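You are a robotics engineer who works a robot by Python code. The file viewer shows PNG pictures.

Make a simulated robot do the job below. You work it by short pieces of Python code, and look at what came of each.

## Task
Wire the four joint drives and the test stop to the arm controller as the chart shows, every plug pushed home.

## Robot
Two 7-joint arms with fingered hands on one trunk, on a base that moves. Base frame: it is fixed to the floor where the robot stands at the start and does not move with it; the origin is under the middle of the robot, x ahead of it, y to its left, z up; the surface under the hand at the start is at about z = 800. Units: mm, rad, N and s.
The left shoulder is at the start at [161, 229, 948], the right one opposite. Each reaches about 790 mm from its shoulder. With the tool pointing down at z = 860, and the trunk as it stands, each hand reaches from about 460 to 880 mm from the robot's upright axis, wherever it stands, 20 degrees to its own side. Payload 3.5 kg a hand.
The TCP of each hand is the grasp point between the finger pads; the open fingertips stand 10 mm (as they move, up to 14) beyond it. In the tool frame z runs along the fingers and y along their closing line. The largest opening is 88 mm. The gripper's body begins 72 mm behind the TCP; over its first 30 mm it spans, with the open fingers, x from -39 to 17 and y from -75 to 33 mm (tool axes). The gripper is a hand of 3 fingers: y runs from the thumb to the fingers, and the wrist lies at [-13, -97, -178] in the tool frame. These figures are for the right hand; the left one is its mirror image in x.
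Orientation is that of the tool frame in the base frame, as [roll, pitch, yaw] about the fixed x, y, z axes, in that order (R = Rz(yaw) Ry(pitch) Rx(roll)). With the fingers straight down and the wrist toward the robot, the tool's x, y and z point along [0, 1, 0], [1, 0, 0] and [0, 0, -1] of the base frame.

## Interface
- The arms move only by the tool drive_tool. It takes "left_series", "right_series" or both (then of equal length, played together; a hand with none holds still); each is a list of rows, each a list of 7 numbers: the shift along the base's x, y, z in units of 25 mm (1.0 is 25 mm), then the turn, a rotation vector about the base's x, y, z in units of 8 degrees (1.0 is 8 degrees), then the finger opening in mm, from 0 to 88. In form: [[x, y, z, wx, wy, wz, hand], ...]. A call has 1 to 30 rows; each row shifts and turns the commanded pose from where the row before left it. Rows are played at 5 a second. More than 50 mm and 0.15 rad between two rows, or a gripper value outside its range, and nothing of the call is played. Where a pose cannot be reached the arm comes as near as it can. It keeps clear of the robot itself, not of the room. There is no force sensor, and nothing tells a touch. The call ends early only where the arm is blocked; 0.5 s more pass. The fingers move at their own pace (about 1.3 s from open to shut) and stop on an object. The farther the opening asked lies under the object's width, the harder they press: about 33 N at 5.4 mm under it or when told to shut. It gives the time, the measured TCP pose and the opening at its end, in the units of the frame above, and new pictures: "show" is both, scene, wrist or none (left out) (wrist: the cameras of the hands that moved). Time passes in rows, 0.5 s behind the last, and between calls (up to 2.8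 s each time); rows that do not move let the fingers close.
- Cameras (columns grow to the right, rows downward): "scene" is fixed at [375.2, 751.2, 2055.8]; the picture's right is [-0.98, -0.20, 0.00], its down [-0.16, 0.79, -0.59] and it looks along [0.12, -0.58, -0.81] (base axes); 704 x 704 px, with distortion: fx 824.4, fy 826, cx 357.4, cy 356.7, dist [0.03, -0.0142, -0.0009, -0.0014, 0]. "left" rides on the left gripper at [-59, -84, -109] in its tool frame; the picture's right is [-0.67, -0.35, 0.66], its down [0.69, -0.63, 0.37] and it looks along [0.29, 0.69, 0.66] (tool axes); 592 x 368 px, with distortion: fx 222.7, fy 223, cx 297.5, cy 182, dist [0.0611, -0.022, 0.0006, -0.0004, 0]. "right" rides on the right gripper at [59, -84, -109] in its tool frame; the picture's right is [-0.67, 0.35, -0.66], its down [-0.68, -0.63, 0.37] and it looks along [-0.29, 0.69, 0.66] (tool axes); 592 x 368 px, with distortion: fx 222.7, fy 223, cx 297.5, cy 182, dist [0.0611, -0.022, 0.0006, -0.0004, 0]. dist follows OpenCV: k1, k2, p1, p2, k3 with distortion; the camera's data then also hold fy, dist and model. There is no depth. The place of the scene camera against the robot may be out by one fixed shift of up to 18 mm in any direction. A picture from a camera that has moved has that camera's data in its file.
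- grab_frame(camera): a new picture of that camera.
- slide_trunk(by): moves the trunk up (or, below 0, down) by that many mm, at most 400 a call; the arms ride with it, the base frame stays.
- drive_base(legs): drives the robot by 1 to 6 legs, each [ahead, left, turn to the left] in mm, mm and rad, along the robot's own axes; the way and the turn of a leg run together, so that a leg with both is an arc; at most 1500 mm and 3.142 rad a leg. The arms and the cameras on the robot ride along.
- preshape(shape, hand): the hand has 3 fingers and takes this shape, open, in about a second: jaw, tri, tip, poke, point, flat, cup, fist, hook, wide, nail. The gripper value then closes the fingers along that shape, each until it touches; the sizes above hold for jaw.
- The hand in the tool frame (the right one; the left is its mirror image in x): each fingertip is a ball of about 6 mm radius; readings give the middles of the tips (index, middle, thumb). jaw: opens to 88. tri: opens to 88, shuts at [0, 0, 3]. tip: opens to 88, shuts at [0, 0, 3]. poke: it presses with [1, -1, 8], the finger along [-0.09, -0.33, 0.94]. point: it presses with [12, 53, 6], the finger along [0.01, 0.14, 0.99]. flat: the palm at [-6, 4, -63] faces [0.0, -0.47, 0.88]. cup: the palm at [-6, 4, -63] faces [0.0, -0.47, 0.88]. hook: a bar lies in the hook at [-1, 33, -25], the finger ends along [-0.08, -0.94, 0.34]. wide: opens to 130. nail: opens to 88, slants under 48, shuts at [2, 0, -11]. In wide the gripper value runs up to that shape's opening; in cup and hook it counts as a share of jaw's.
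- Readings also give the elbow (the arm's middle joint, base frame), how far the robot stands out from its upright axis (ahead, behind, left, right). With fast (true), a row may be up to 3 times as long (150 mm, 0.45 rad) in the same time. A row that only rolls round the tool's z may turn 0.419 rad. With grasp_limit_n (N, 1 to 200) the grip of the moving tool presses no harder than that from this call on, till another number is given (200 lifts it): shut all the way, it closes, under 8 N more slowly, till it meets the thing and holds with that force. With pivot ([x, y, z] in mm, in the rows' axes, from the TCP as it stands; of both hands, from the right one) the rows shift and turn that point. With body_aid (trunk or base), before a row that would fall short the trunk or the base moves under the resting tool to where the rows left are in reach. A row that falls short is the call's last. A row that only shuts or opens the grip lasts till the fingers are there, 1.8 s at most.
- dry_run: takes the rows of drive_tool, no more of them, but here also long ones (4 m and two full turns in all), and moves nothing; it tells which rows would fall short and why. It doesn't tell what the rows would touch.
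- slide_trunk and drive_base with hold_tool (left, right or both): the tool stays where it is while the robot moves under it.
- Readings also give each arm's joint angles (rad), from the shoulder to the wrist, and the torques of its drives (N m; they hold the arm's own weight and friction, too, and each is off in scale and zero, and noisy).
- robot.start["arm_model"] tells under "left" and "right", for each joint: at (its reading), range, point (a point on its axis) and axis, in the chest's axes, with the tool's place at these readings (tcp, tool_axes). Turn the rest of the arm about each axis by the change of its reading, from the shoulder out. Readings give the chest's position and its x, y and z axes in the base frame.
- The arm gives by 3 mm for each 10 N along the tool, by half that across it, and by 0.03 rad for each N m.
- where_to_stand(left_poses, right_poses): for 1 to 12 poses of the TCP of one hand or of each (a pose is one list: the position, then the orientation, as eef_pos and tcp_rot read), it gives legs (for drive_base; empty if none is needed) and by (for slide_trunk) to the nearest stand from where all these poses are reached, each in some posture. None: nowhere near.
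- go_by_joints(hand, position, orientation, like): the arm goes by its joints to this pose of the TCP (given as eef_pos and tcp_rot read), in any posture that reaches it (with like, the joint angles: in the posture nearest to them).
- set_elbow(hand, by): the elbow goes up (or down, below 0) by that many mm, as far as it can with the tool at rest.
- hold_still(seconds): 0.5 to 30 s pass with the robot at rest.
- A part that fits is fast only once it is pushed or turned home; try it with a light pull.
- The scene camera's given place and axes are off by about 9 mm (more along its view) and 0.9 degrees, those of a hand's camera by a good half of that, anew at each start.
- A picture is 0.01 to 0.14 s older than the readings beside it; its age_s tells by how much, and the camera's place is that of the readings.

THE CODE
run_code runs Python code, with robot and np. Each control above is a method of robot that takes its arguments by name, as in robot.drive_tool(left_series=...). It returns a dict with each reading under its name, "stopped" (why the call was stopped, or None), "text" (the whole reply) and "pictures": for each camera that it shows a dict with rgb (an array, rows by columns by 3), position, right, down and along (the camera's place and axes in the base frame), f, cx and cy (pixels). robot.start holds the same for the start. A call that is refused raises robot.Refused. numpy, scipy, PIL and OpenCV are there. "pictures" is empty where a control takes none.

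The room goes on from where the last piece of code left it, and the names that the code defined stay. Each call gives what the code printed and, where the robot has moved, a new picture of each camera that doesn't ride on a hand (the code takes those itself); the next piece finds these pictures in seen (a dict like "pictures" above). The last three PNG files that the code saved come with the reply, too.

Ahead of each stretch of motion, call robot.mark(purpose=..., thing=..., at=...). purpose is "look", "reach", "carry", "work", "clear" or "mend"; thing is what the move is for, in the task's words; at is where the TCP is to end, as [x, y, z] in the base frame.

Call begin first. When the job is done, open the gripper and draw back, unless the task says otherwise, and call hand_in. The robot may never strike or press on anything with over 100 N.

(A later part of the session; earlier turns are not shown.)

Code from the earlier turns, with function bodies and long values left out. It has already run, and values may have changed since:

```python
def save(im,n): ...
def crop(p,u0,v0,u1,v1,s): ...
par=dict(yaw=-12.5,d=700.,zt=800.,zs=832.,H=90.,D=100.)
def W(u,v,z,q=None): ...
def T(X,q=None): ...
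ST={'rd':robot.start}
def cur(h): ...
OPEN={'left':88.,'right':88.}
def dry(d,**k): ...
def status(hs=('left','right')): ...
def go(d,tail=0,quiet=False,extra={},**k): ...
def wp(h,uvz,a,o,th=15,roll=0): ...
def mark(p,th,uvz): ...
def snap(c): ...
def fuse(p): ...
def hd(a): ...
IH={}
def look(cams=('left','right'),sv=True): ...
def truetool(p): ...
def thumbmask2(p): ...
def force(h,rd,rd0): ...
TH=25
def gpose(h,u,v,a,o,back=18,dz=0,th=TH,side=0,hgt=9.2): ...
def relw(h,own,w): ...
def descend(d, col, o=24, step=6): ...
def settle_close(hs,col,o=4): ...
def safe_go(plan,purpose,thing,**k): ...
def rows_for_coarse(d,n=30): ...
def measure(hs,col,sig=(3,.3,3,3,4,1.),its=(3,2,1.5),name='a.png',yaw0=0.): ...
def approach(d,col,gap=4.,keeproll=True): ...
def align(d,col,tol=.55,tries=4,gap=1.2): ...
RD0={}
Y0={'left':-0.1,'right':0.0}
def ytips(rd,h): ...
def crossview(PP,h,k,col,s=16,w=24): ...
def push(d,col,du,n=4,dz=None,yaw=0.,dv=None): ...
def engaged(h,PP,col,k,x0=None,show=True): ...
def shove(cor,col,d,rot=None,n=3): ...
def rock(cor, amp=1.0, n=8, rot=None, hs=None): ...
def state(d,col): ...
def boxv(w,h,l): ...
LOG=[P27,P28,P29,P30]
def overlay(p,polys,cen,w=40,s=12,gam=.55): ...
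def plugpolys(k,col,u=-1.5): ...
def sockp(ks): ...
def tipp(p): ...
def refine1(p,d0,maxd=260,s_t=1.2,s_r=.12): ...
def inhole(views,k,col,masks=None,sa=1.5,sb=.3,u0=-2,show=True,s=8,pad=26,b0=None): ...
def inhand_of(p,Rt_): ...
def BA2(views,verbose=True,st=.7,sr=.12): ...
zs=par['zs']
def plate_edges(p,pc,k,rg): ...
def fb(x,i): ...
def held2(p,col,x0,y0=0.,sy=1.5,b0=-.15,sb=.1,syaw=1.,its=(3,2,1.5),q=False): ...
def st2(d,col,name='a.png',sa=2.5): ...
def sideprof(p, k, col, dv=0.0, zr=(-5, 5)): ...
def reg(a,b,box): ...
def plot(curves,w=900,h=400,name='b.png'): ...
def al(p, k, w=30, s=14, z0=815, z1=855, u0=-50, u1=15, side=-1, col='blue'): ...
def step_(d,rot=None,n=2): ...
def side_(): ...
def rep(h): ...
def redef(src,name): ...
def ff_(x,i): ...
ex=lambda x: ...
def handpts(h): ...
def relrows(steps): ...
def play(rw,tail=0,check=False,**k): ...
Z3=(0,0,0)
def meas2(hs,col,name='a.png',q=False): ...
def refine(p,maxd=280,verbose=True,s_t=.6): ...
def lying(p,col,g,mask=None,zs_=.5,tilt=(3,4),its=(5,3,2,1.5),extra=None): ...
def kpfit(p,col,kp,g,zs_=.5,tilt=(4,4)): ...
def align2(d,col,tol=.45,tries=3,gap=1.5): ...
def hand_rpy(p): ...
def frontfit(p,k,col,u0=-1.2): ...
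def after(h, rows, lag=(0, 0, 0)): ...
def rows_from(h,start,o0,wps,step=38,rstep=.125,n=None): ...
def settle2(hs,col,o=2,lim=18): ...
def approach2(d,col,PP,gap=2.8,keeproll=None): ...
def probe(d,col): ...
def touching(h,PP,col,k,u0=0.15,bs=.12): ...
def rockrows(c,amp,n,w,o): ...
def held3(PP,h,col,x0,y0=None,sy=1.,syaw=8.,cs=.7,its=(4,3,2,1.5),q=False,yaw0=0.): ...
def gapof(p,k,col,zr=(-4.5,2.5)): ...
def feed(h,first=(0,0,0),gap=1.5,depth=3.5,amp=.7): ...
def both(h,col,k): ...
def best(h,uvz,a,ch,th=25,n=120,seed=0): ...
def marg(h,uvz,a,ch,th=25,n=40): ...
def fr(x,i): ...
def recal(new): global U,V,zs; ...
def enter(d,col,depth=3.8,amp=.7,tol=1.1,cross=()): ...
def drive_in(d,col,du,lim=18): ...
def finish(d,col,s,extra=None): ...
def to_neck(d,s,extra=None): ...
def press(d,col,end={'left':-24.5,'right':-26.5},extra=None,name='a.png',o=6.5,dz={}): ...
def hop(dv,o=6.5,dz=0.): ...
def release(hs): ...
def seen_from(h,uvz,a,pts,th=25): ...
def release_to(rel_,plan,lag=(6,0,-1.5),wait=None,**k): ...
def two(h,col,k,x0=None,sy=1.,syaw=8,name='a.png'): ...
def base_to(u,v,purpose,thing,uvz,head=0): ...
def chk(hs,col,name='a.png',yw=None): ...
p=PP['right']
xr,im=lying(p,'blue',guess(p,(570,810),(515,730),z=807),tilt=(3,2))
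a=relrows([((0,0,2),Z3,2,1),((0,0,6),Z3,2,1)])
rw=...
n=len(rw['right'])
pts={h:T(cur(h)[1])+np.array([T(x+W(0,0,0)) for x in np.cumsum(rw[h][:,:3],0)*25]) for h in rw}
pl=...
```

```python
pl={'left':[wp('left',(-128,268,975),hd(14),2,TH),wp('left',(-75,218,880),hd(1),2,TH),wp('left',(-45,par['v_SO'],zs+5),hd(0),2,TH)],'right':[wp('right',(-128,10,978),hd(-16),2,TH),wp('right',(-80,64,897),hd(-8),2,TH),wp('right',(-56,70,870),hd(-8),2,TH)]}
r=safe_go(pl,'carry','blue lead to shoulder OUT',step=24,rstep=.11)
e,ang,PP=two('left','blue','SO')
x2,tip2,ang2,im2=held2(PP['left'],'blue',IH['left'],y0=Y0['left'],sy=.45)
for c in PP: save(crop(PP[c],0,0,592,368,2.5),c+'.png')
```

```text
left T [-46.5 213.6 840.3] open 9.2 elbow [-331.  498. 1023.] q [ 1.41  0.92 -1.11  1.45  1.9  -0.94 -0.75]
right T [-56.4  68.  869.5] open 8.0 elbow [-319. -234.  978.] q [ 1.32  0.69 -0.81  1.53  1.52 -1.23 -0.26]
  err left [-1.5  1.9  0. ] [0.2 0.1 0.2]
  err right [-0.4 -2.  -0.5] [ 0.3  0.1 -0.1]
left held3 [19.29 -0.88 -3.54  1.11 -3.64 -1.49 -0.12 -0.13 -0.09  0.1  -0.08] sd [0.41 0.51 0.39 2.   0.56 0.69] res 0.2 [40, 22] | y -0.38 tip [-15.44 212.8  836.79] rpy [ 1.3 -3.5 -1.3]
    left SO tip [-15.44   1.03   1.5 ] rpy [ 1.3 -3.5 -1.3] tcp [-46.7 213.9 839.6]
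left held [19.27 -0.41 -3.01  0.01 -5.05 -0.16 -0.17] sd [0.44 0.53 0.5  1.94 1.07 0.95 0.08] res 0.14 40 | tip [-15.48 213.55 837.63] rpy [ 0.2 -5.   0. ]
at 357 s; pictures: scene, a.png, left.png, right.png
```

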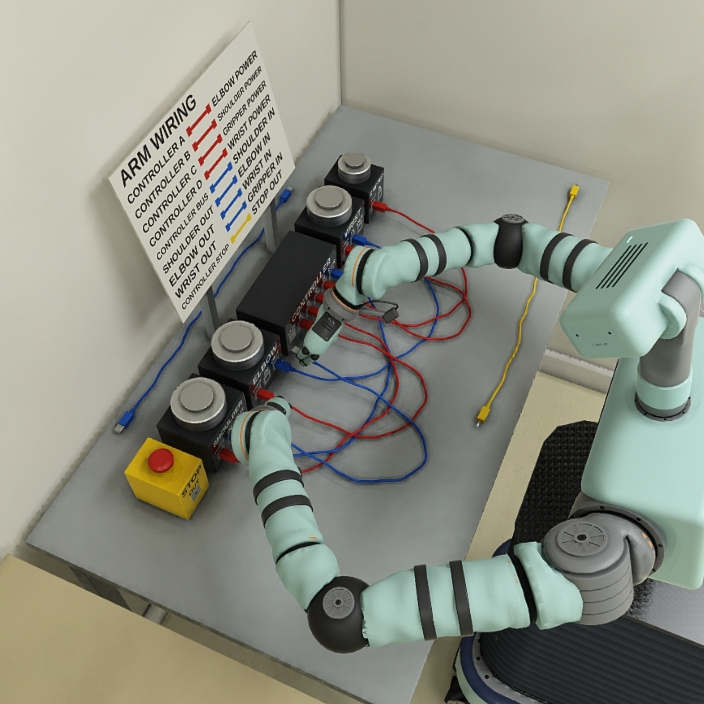

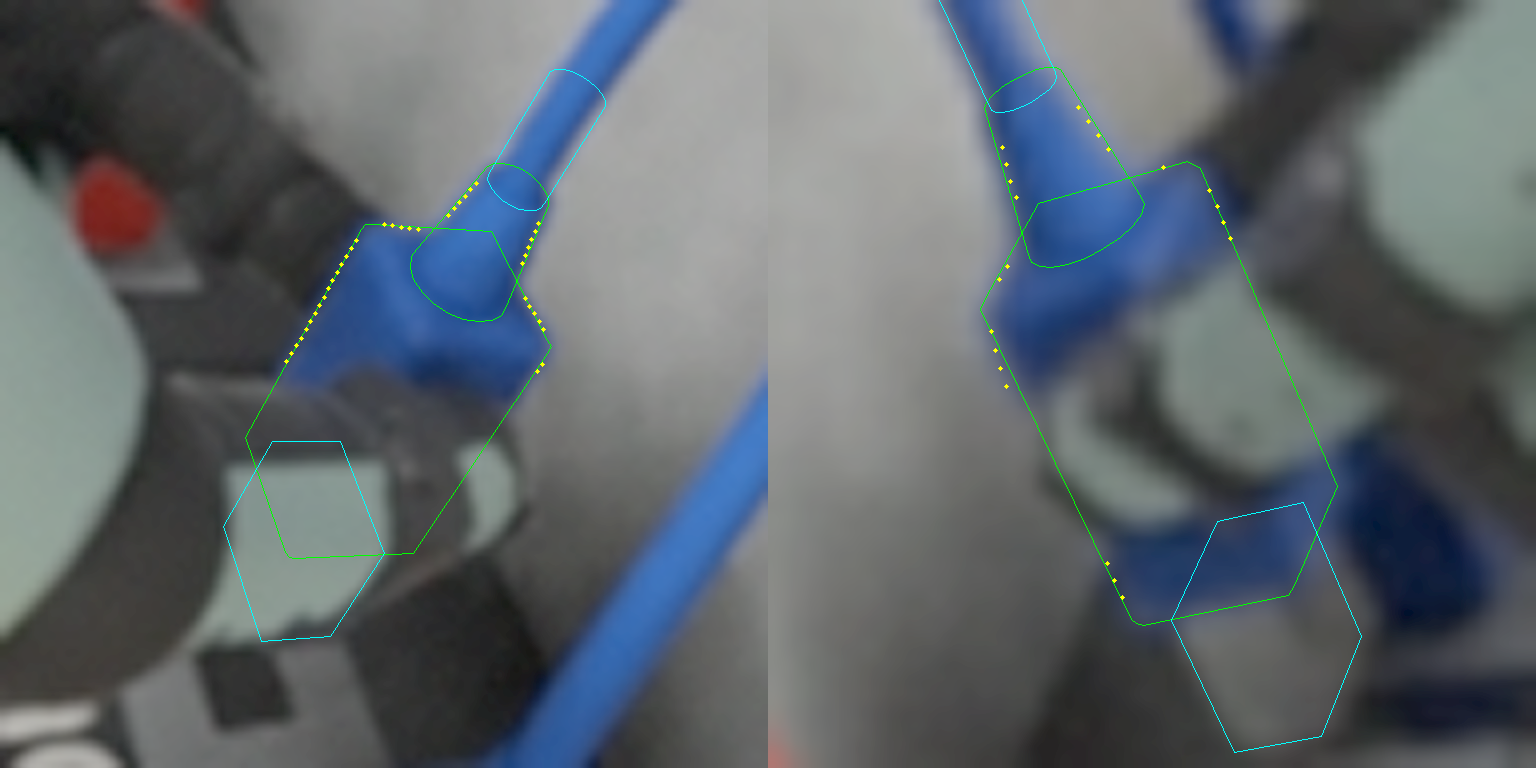

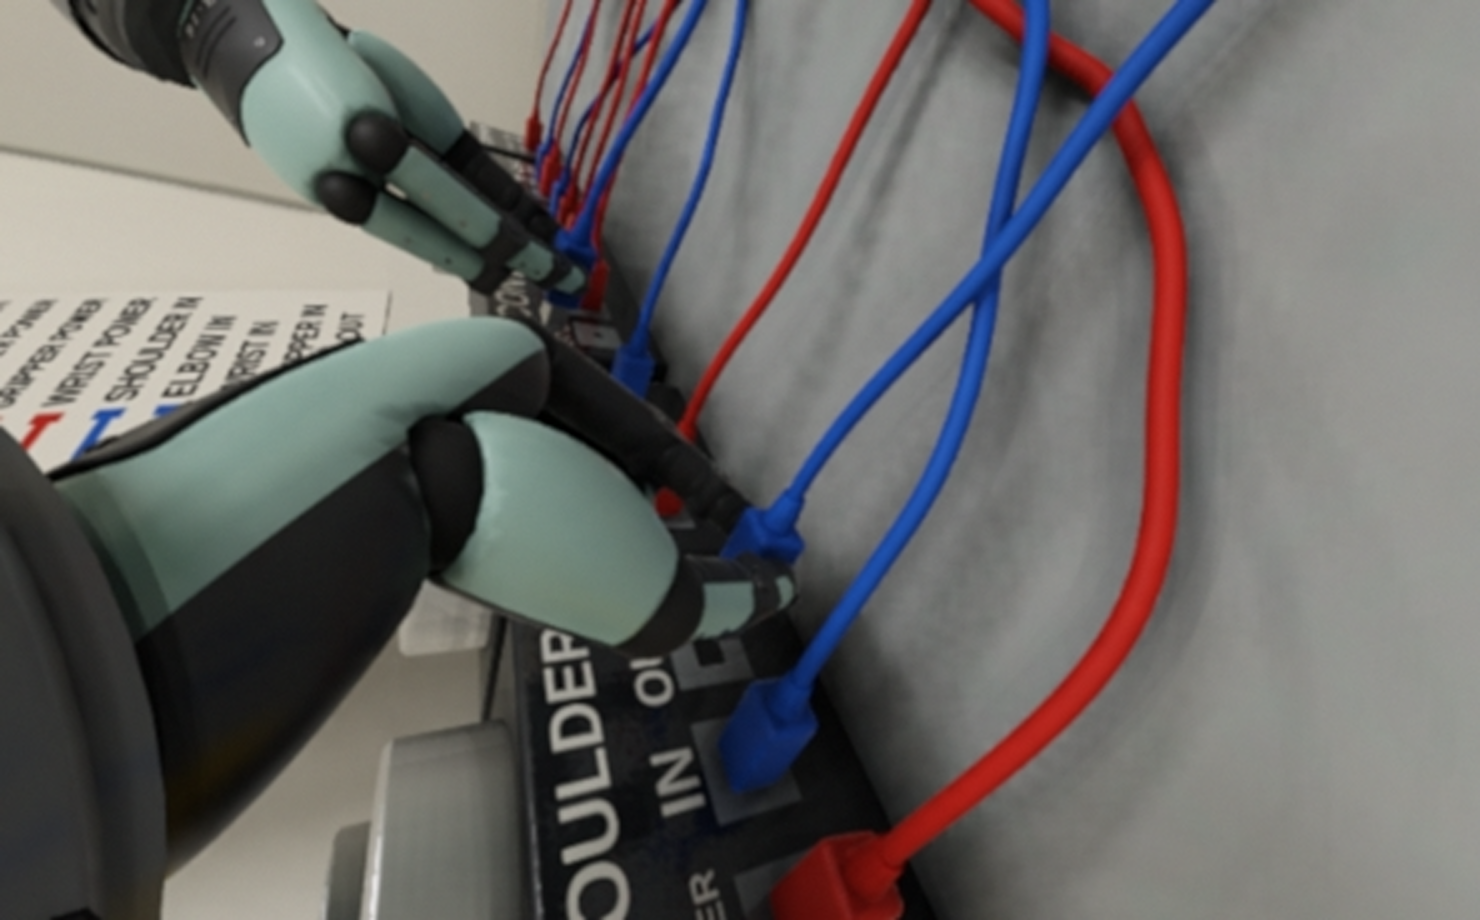

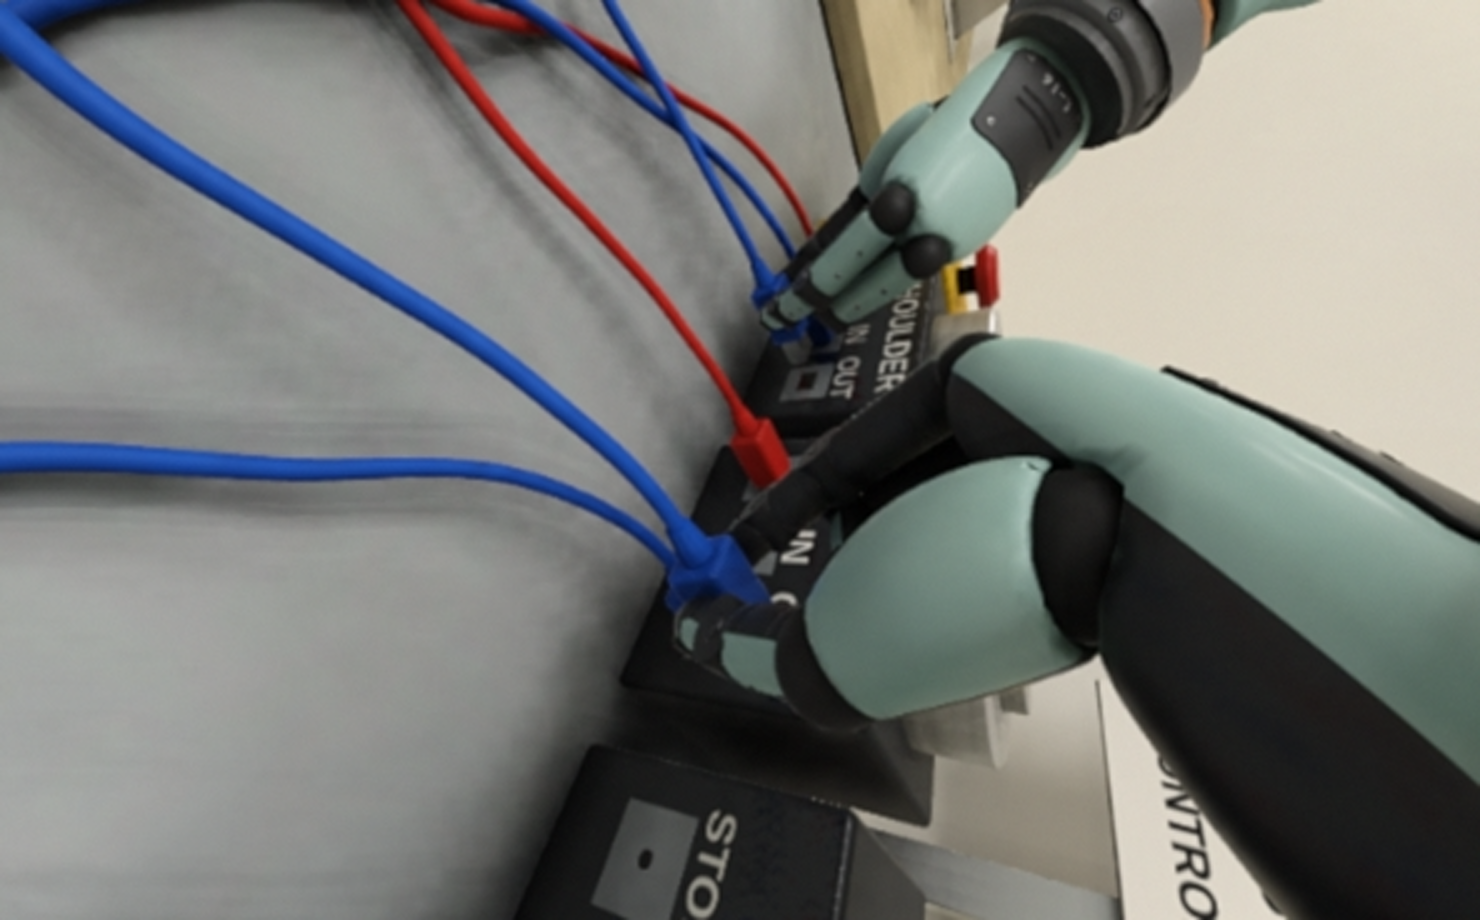

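```python
D={'left':'SO'}
mark('work','blue plug into shoulder OUT',(-27,par['v_SO'],zs+4))
approach2(D,'blue',PP,gap=3.6)
def enter3(h,col,k,tol=1.0,depth=3.8,amp=.7,maxit=3):
    for i in range(maxit):
        e,ang,PP=two(h,col,k,sy=.8,syaw=5)
        x2,tip2,ang2,_=held2(PP[h],col,IH[h],y0=Y0[h],sy=.45,syaw=2,q=True); e2=tip2-[0,par['v_'+k],zs]; print('      own',e2.round(2),ang2.round(1))
        if np.hypot(*e[1:])>5 or abs(ang[1])>6 or abs(ang[2])>4.5 or np.abs(e-e2).max()>2: print('   STOP: odd'); return None
        e=.75*e+.25*e2; aim=np.array([0,.1*(1 if h=='right' else -1),0])
        if np.hypot(*(e-aim)[1:])<=tol and e[0]>-5.5 and not(col=='blue' and abs(ang[0])>2.8): break
        if i==maxit-1: return None
        play({h:relrows([(np.r_[max(-3.2-e[0],0) if e[0]<-2 else -3-e[0],-.8*(e-aim)[1:]],(-ang[0]*.8*(col=='blue'),0,0),OPEN[h],2)])},tail=1)
    RD0[h]=ST['rd']; play({h:feed(h,np.r_[0,-.75*(e-aim)[1:]],gap=-e[0],depth=depth,amp=amp)})
    e,ang,PP=two(h,col,k,sy=.8,syaw=5); F=force(h,ST['rd'],RD0[h]); print('   F',F); return e,ang,F
o=enter3('left','blue','SO')
```

```text
left held3 [19.07 -0.49 -3.    1.62 -4.67 -0.97 -0.08 -0.08 -0.1   0.09 -0.17] sd [0.4  0.61 0.52 1.92 0.96 1.05] res 0.24 [41, 20] | y -0.17 tip [ -2.62 211.53 834.93] rpy [ 0.2 -0.9  0.4]
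    left SO tip [-2.62 -0.23 -0.36] rpy [ 0.2 -0.9  0.4] tcp [-33.5 211.6 839. ]
      own [-2.53 -0.02  0.  ] [-0.5 -1.7  1.1]
left held3 [17.81 -0.18 -3.22  2.75 -4.24 -0.23 -0.08  0.04 -0.12  0.11 -0.22] sd [0.39 0.59 0.5  1.91 0.95 1.05] res 0.21 [42, 19] | y -0.11 tip [  1.59 211.6  835.59] rpy [ 1.3 -0.5  1.1]
    left SO tip [ 1.59 -0.17  0.3 ] rpy [ 1.3 -0.5  1.1] tcp [-28.  211.3 839.9]
   F [2.9 1.3 0.1]
at 360 s; pictures: scene, a.png
```

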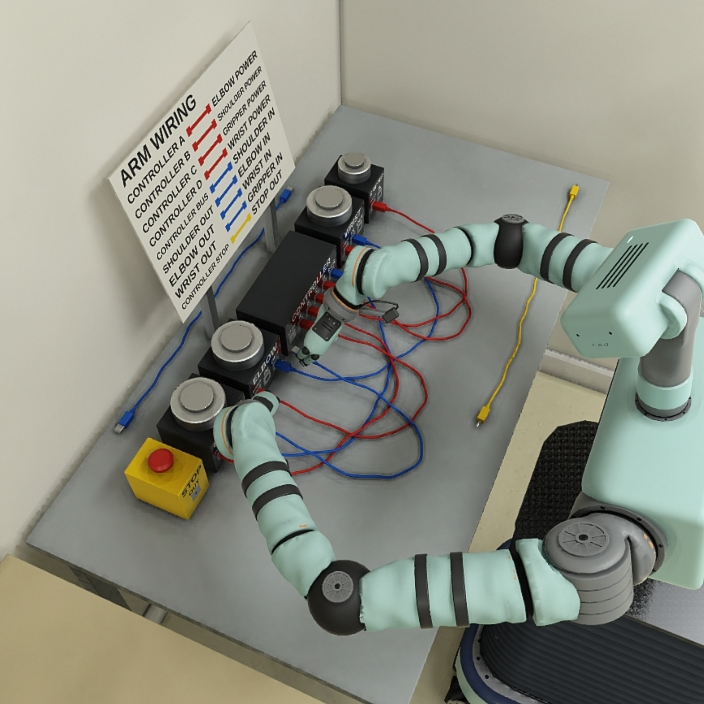

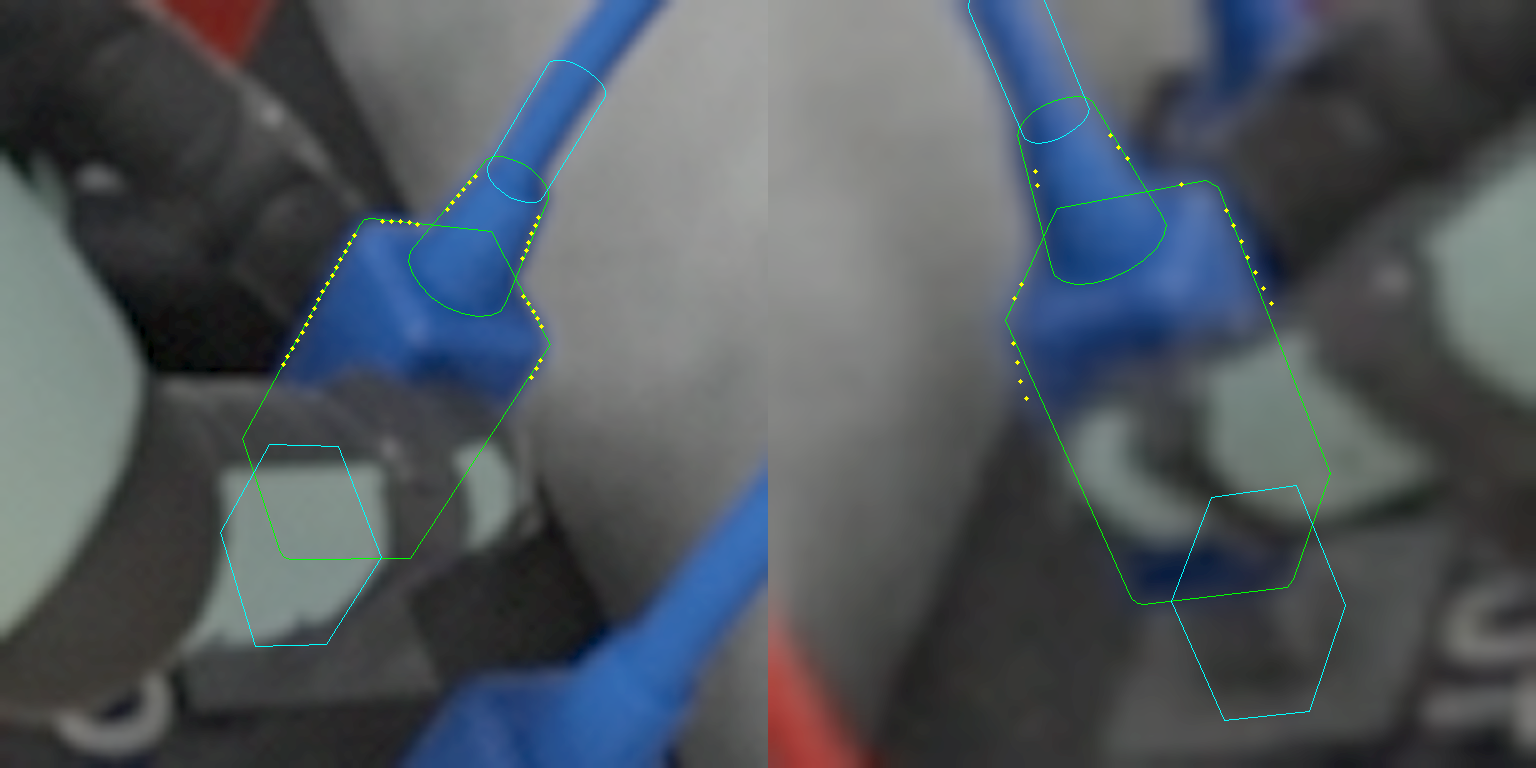

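```python
def st3(h,k,col,name='a.png'):
    PP=look(sv=False); o='left' if h=='right' else 'right'
    for c in PP: refine(PP[c],verbose=False)
    F=force(h,ST['rd'],RD0[h]); R0,t0=truetool(PP[h]); u0=T(t0)[0]+IH[h][0]; res=[]
    import io,contextlib
    for du in (-1,-4,-7):
        b=io.StringIO()
        with contextlib.redirect_stdout(b): x,im,Rt_=inhole([PP[h],PP[o]],k,col,[thumbmask2(PP[h]),None],u0=u0+du,sa=3,sb=.15,b0=-.1)
        t=b.getvalue(); n=sum(eval(t[t.rindex('['):])); e=float(t.split('res')[1].split()[0]); res.append((n/(e+.15) if e==e else 0,x,im,Rt_,t))
    _,x,im,Rt_,t=max(res,key=lambda a:a[0]); print(t.strip(),[round(a[1][0],1) for a in res]); ih,y=inhand_of(PP[h],Rt_); IH[h]=ih; ft=ST['rd'][h+'_fingertips']
    print('    ',h,'F',F,'tcp',T(t0).round(1),'in hand',ih.round(1),'tips',ft[0],ft[2]); save(im,name); LOG.append(PP); return {h:(x,F,ih)}
def drive3(h,k,col,du,lim=18):
    play({h:rockrows((du,0,-.7),.8,8,(0,0,1.5*(1 if h=='right' else -1)),2)},grasp_limit_n=lim); return st3(h,k,col)
s=drive3('left','SO','blue',11)
```

```text
SO in hole: face u -2.55 +-0.17 vz [-0.09  0.06] rpy [ 1.  -0.6  2.2] bias [-0.04  0.03] res 0.17 [42, 19] [np.float64(-2.5), np.float64(-2.5), np.float64(-2.6)]
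     left F [ 9.8  1.3 -2. ] tcp [-18.6 211.3 839.8] in hand [16.3  0.5 -3.4  2.2 -4.5  2.8] tips [-1.4, 9.5, 4.0] [-3.1, -9.9, 1.3]
at 362 s; pictures: scene, a.png
```

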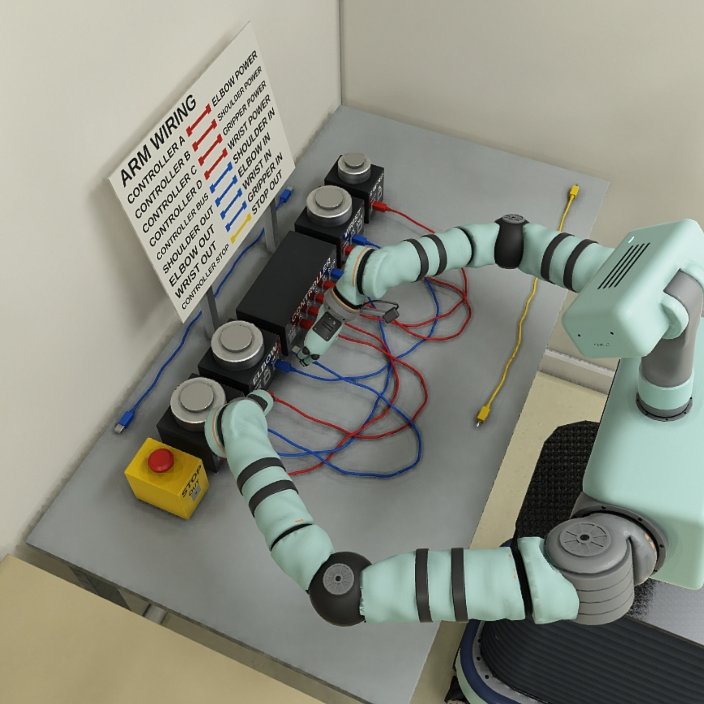

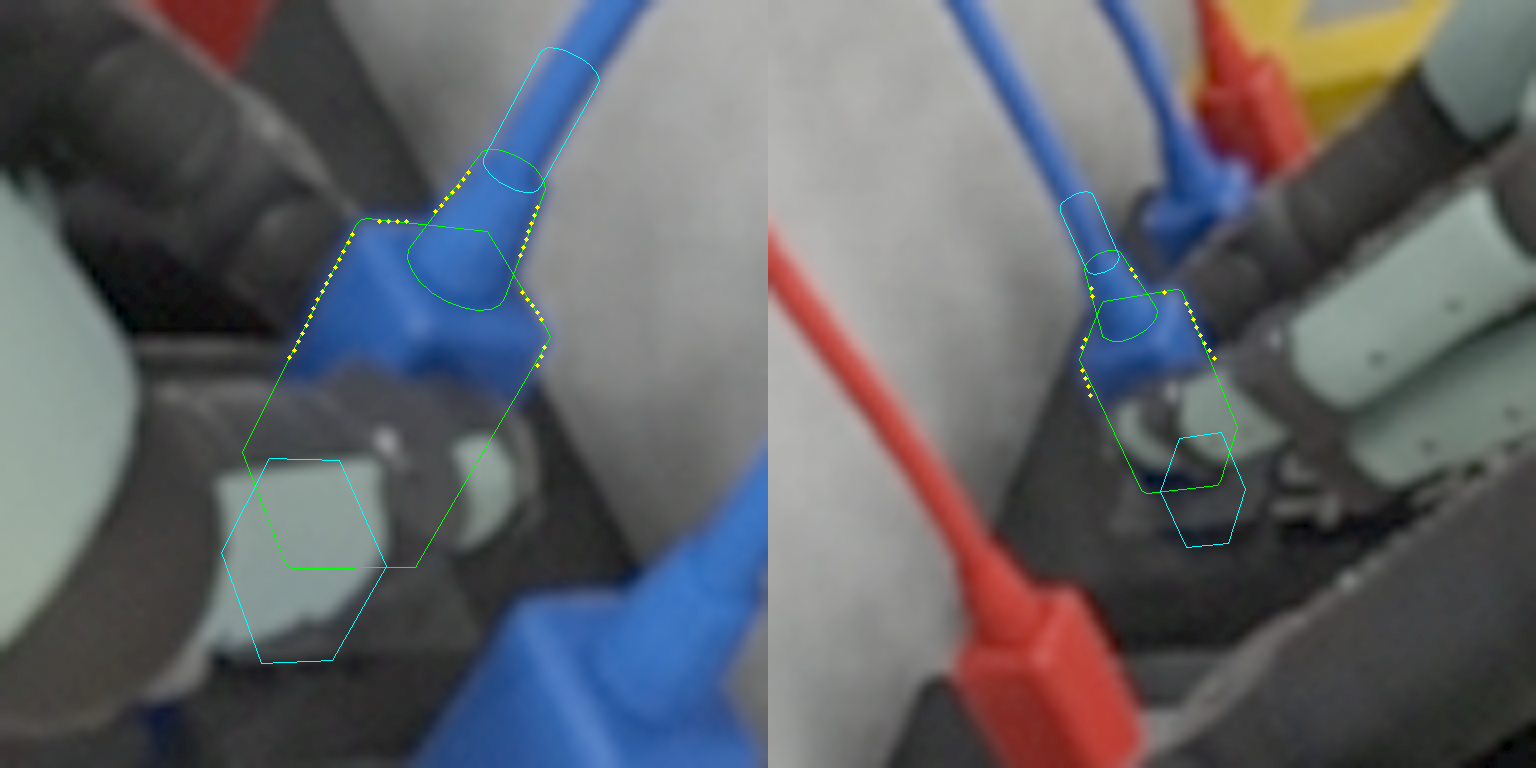

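```python
out=finish(D,'blue',s); print(out)
pr=fuse(snap('right')); refine(pr,verbose=False); x,im,_=inhole([pr],'SO','blue',[None],u0=-1,sa=1.5,sb=.1,b0=0); save(im,'a.png')
```

```text
left at [-39.  211.3 838.3] off [0.  0.5 0.3]
   F [23.2  3.  -3.8] tcp [-32.3 211.1 841.6] [-2.1, 5.3, 3.2] [-3.4, -9.0, 2.1] 4.3
SO in hole: face u -0.73 +-0.78 vz [ 0.31 -0.4 ] rpy [-0.  -0.6 -0.7] bias [-0.02] res 0.11 [16]
    gap SO -0.49
{'left': np.float64(-0.7309656177800091)}
SO in hole: face u -1.63 +-2.30 vz [0.02 0.14] rpy [ 3.2 -0.5  0.5] bias [0.13] res 0.23 [20]
at 368 s; pictures: scene, b.png, a.png
```

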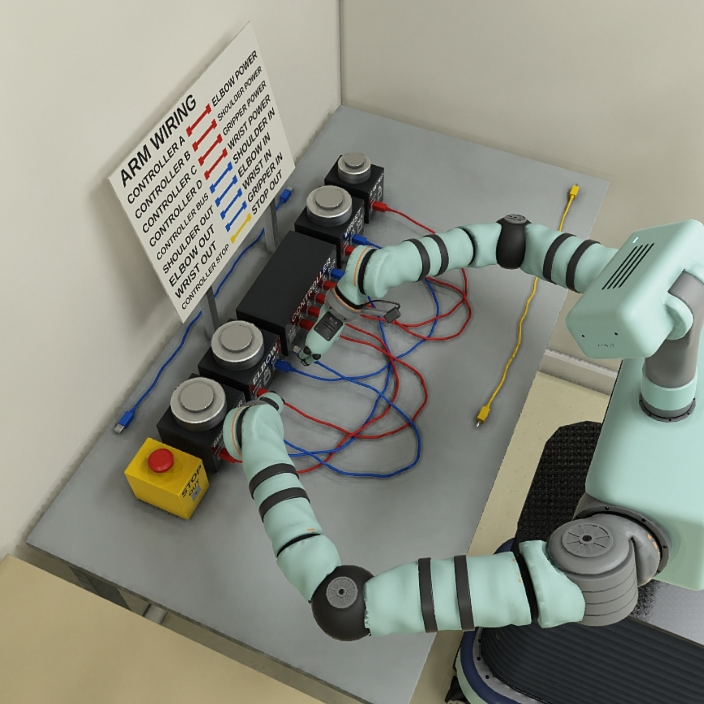

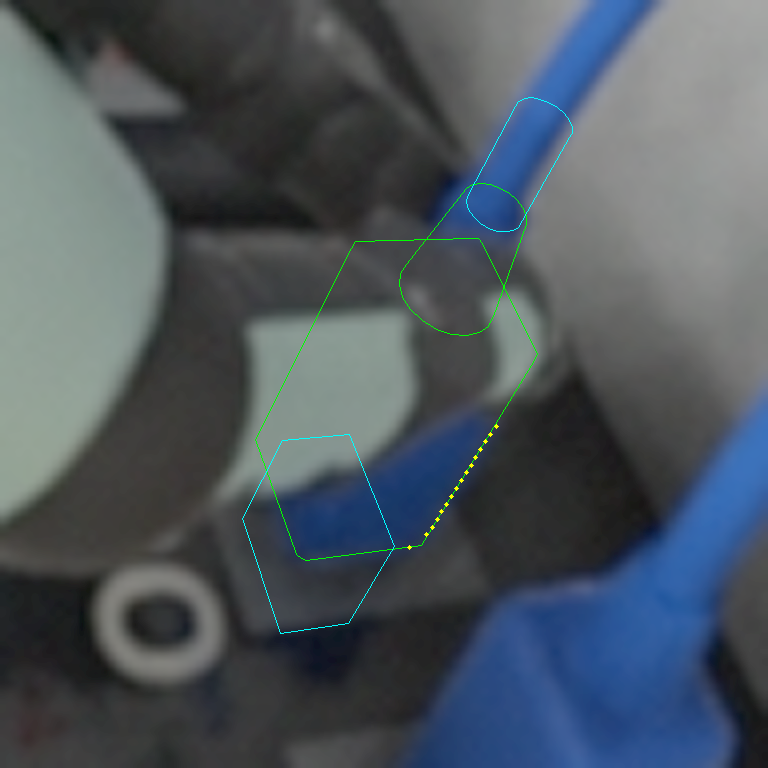

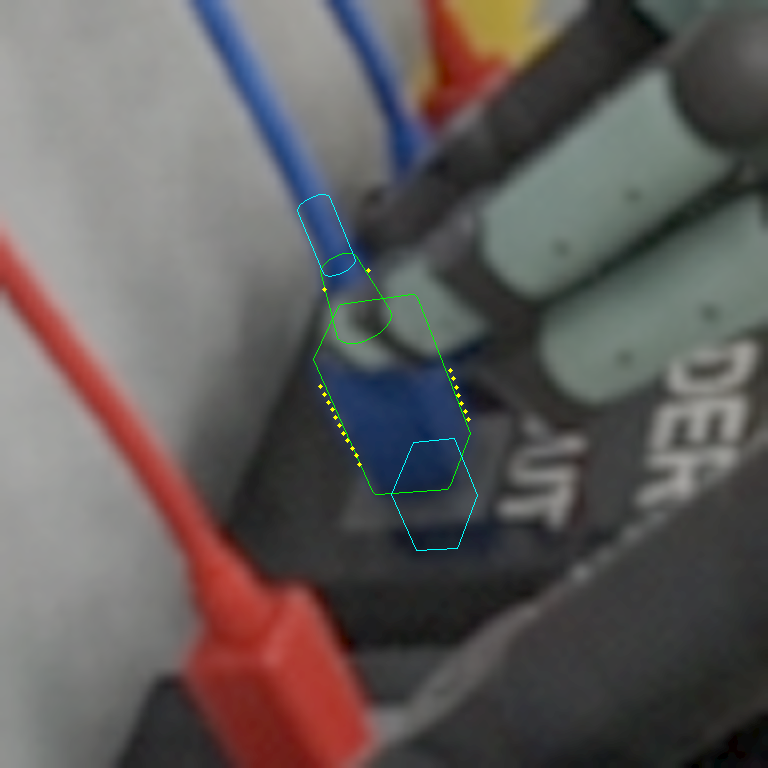

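```python
rw=release_to(['left'],{'left':[wp('left',(-52,255,870),hd(8),24,TH)],'right':[wp('right',(-54,104,864),hd(-2),2,TH),wp('right',(-45,par['v_EI'],zs+4.4),hd(0),2,TH)]},step=14)
mark('carry','blue lead to elbow IN',(-45,par['v_EI'],zs+4.4))
r=play(rw,check=True); status()
e,ang,PP=two('right','blue','EI',[18,0,-4.4,0,-1,1])
x2,tip2,ang2,im2=held2(PP['right'],'blue',IH['right'],y0=Y0['right'],sy=.45)
for c in PP: save(crop(PP[c],0,0,592,368,2.5),c+'.png')
```

```text
left T [-49.7 258.  867.3] open 27.0 elbow [-352.  531. 1044.] q [ 1.43  1.07 -1.11  1.57  1.85 -0.93 -0.58]
right T [-40.9 119.  840.6] open 7.1 elbow [-306. -183.  968.] q [ 1.37  0.52 -0.83  1.29  1.58 -1.19 -0.52]
right held3 [18.27  0.28 -2.42 -0.86 -5.77 -1.21 -0.09 -0.09 -0.32 -0.16  0.02] sd [0.41 0.57 0.52 1.82 0.95 0.98] res 0.18 [48, 19] | y 0.67 tip [-11.83 118.72 838.85] rpy [-1.1 -5.6 -1.1]
    right EI tip [-11.83   3.11   3.56] rpy [-1.1 -5.6 -1.1] tcp [-42.  118.7 840.2]
right held [17.37 -0.11 -2.12 -0.8  -4.62 -0.19 -0.17] sd [0.46 0.5  0.49 1.7  1.07 0.94 0.08] res 0.14 48 | tip [-12.7  118.54 838.93] rpy [-1.  -4.5 -0.1]
at 371 s; pictures: scene, a.png, left.png, right.png
```

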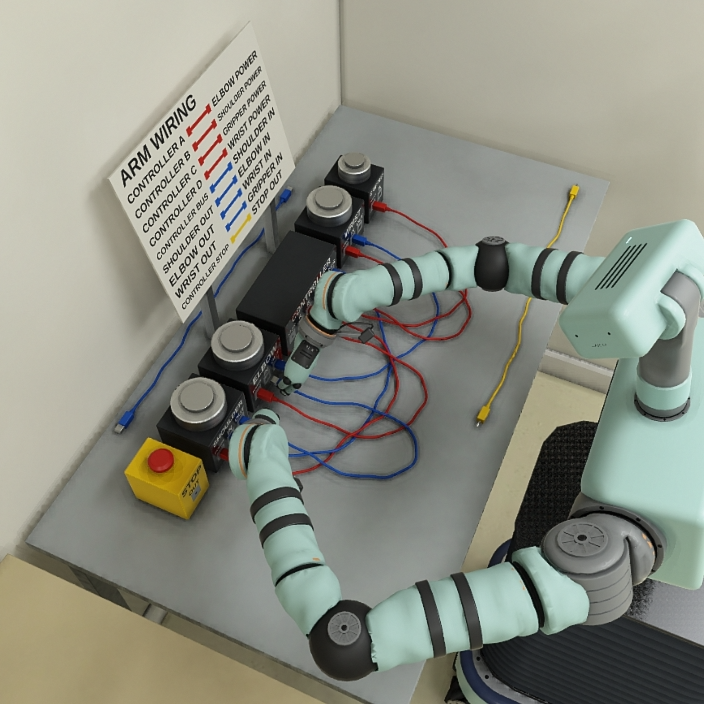

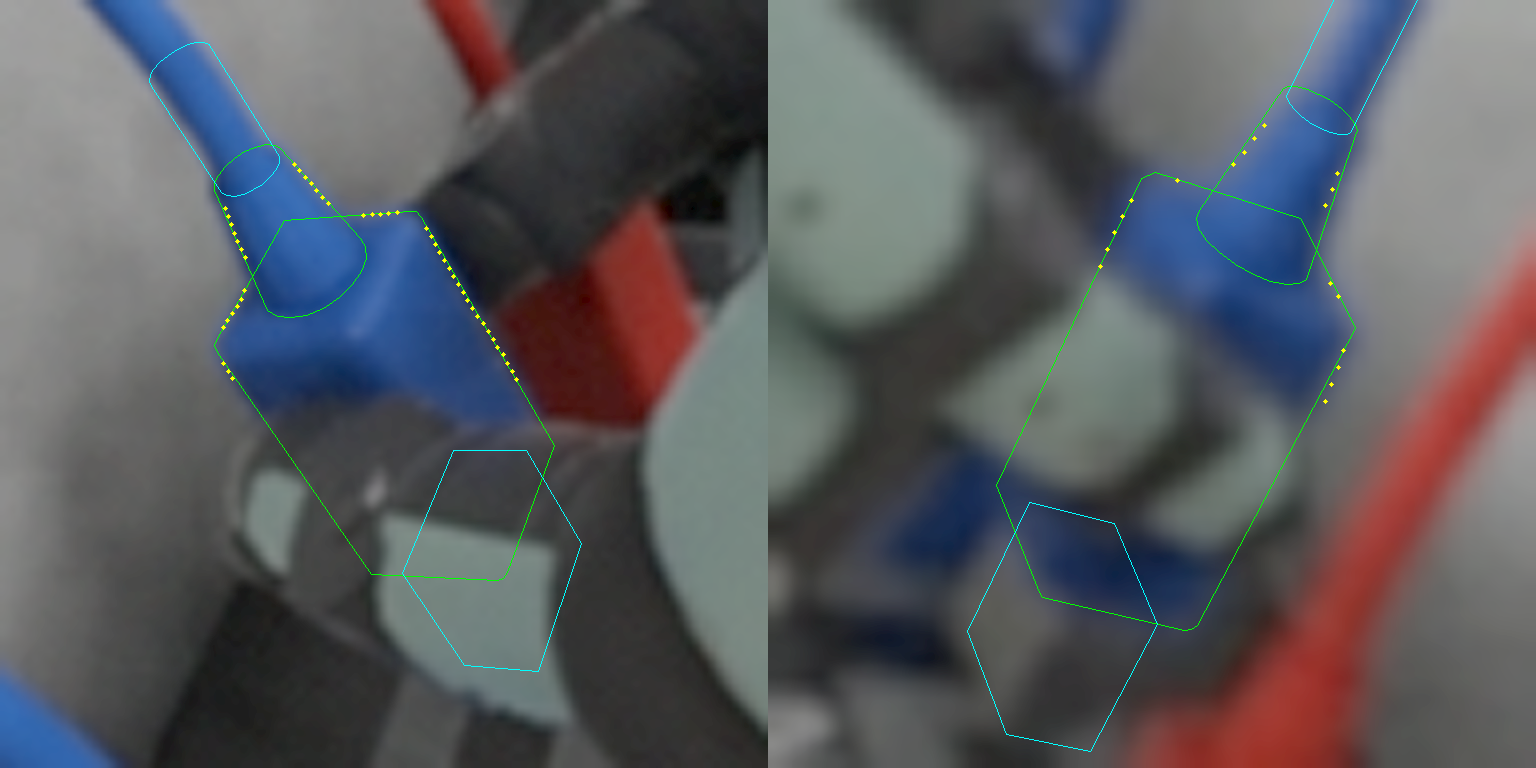

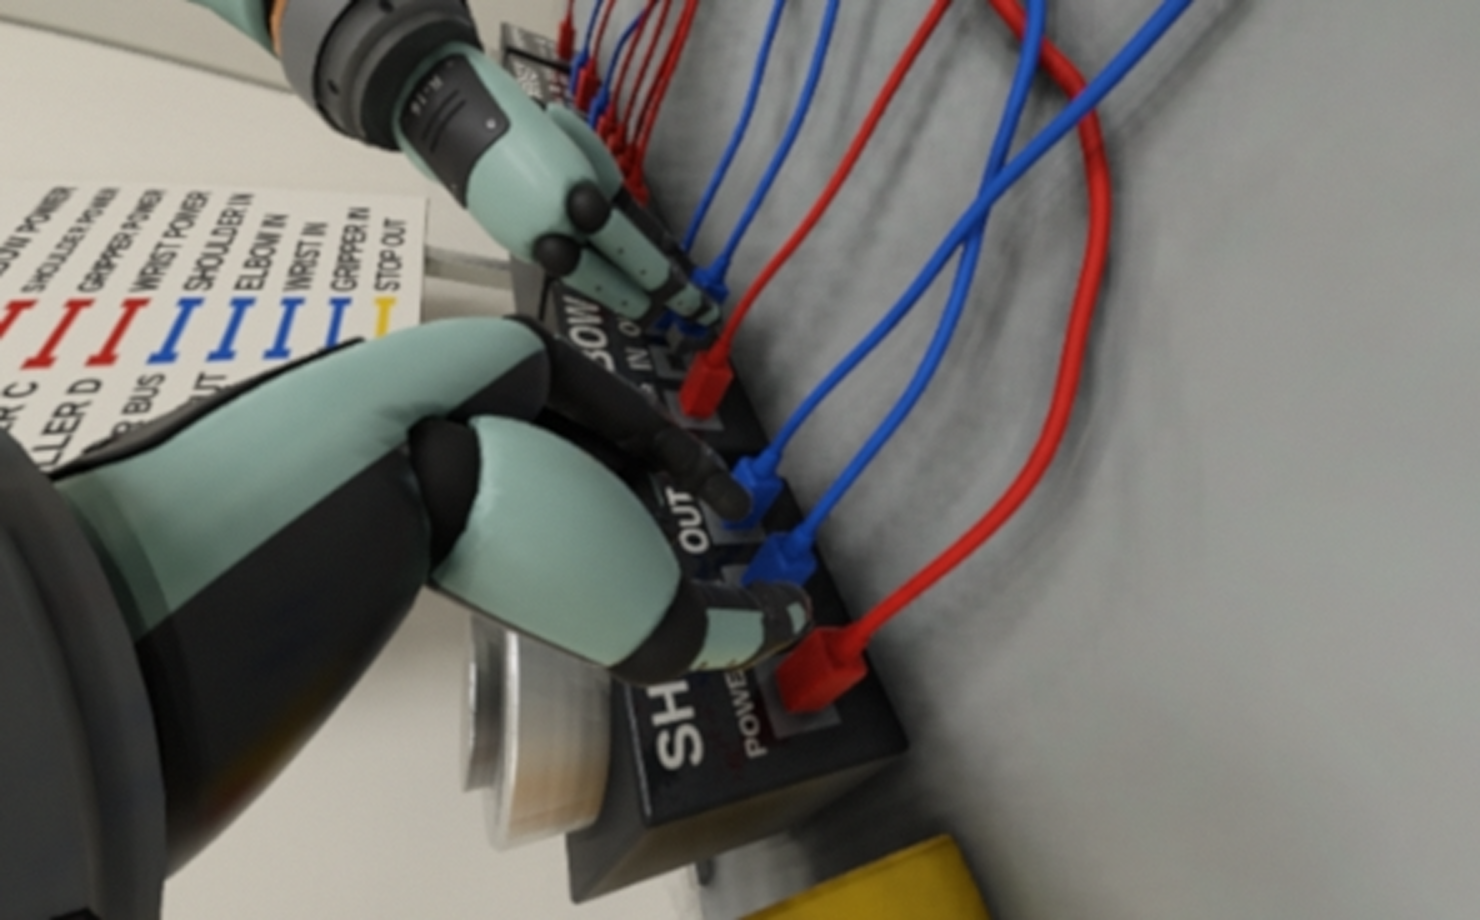

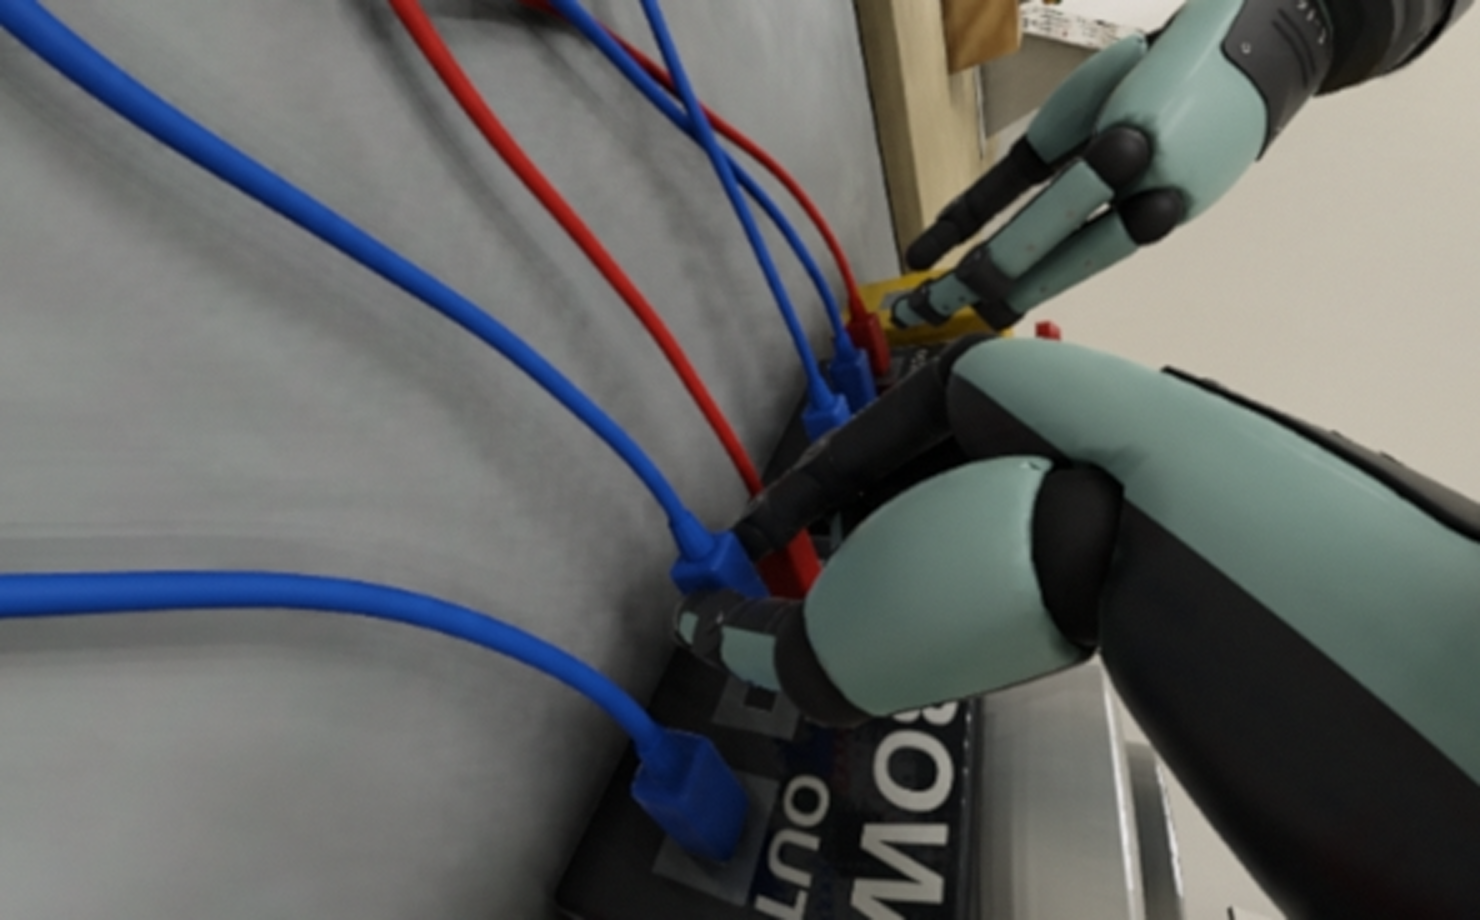

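```python
D={'right':'EI'}
mark('work','blue plug into elbow IN',(-27,par['v_EI'],zs+4))
IH['right']=.7*IH['right']+.3*x2[:6]
approach2(D,'blue',PP,gap=3.8)
o=enter3('right','blue','EI')
```

```text
right held3 [18.4   0.15 -1.83 -3.5  -6.52 -0.42 -0.08 -0.09 -0.33 -0.23  0.16] sd [0.4  0.56 0.53 1.76 1.01 1.02] res 0.19 [52, 19] | y 0.28 tip [ -2.98 115.22 835.16] rpy [-2.6 -1.1  0.6]
    right EI tip [-2.98 -0.39 -0.13] rpy [-2.6 -1.1  0.6] tcp [-33.1 114.6 838.5]
      own [-3.6  -0.45 -0.1 ] [-2.2 -0.2  1.4]
right held3 [17.14 -0.29 -1.91 -3.75 -6.41 -1.19 -0.09 -0.1  -0.25 -0.16  0.05] sd [0.4  0.55 0.51 1.8  0.96 0.98] res 0.18 [49, 20] | y 0.07 tip [  1.87 115.52 835.67] rpy [-2.8 -1.  -0.2]
    right EI tip [ 1.87 -0.09  0.37] rpy [-2.8 -1.  -0.2] tcp [-27.  115.5 839. ]
   F [ 4.2 -1.3  0. ]
at 374 s; pictures: scene, a.png
```

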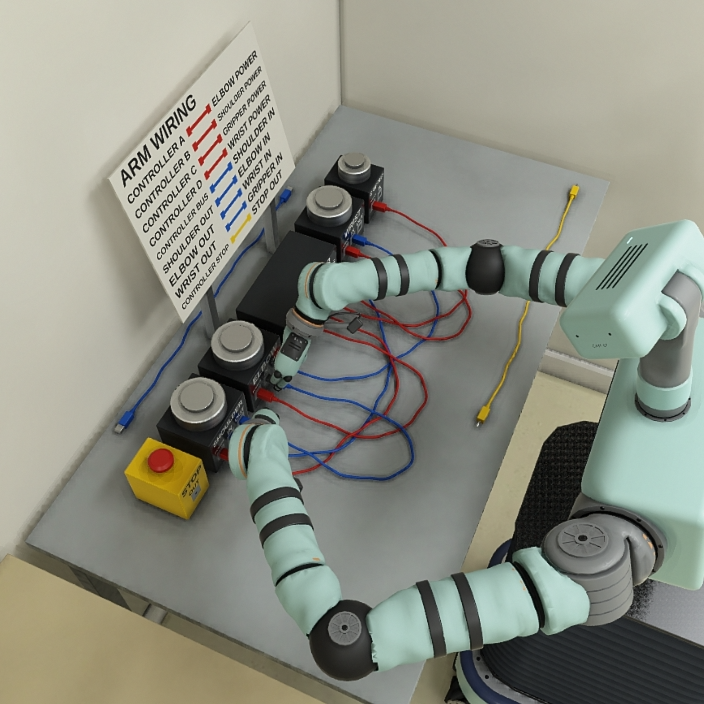

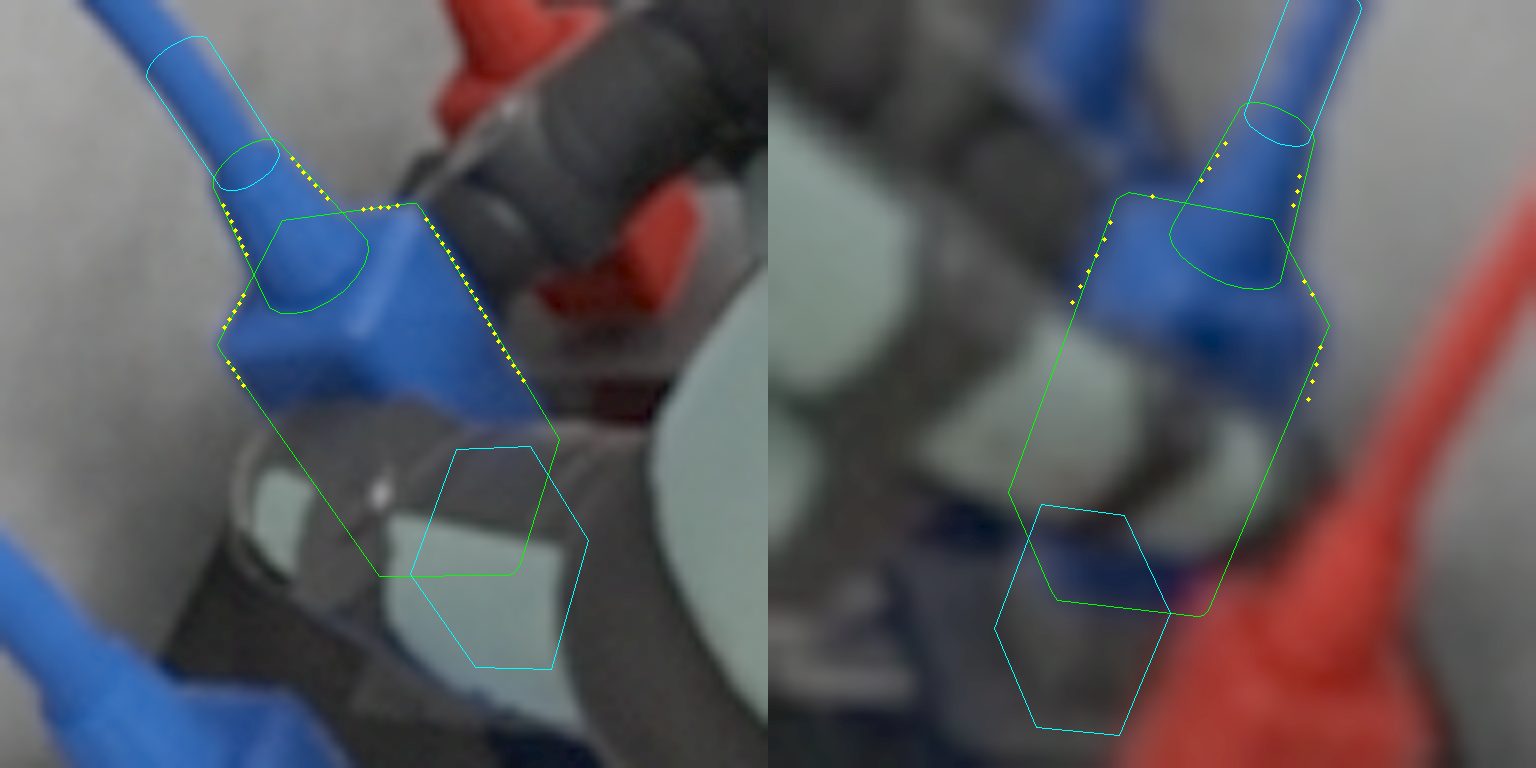

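```python
s=drive3('right','EI','blue',10,lim=17)
```

```text
EI in hole: face u -1.81 +-0.17 vz [0.19 0.24] rpy [-1.  -1.3 -0.7] bias [-0.05 -0.07] res 0.31 [48, 17] [np.float64(-1.8), np.float64(-1.8), np.float64(-1.8)]
     right F [10.3  0.2 -1.9] tcp [-17.9 116.4 839. ] in hand [16.3 -1.3 -1.8 -1.8 -7.2 -3.2] tips [0.4, 8.7, 3.9] [2.8, -11.2, 2.0]
at 376 s; pictures: scene, a.png
```

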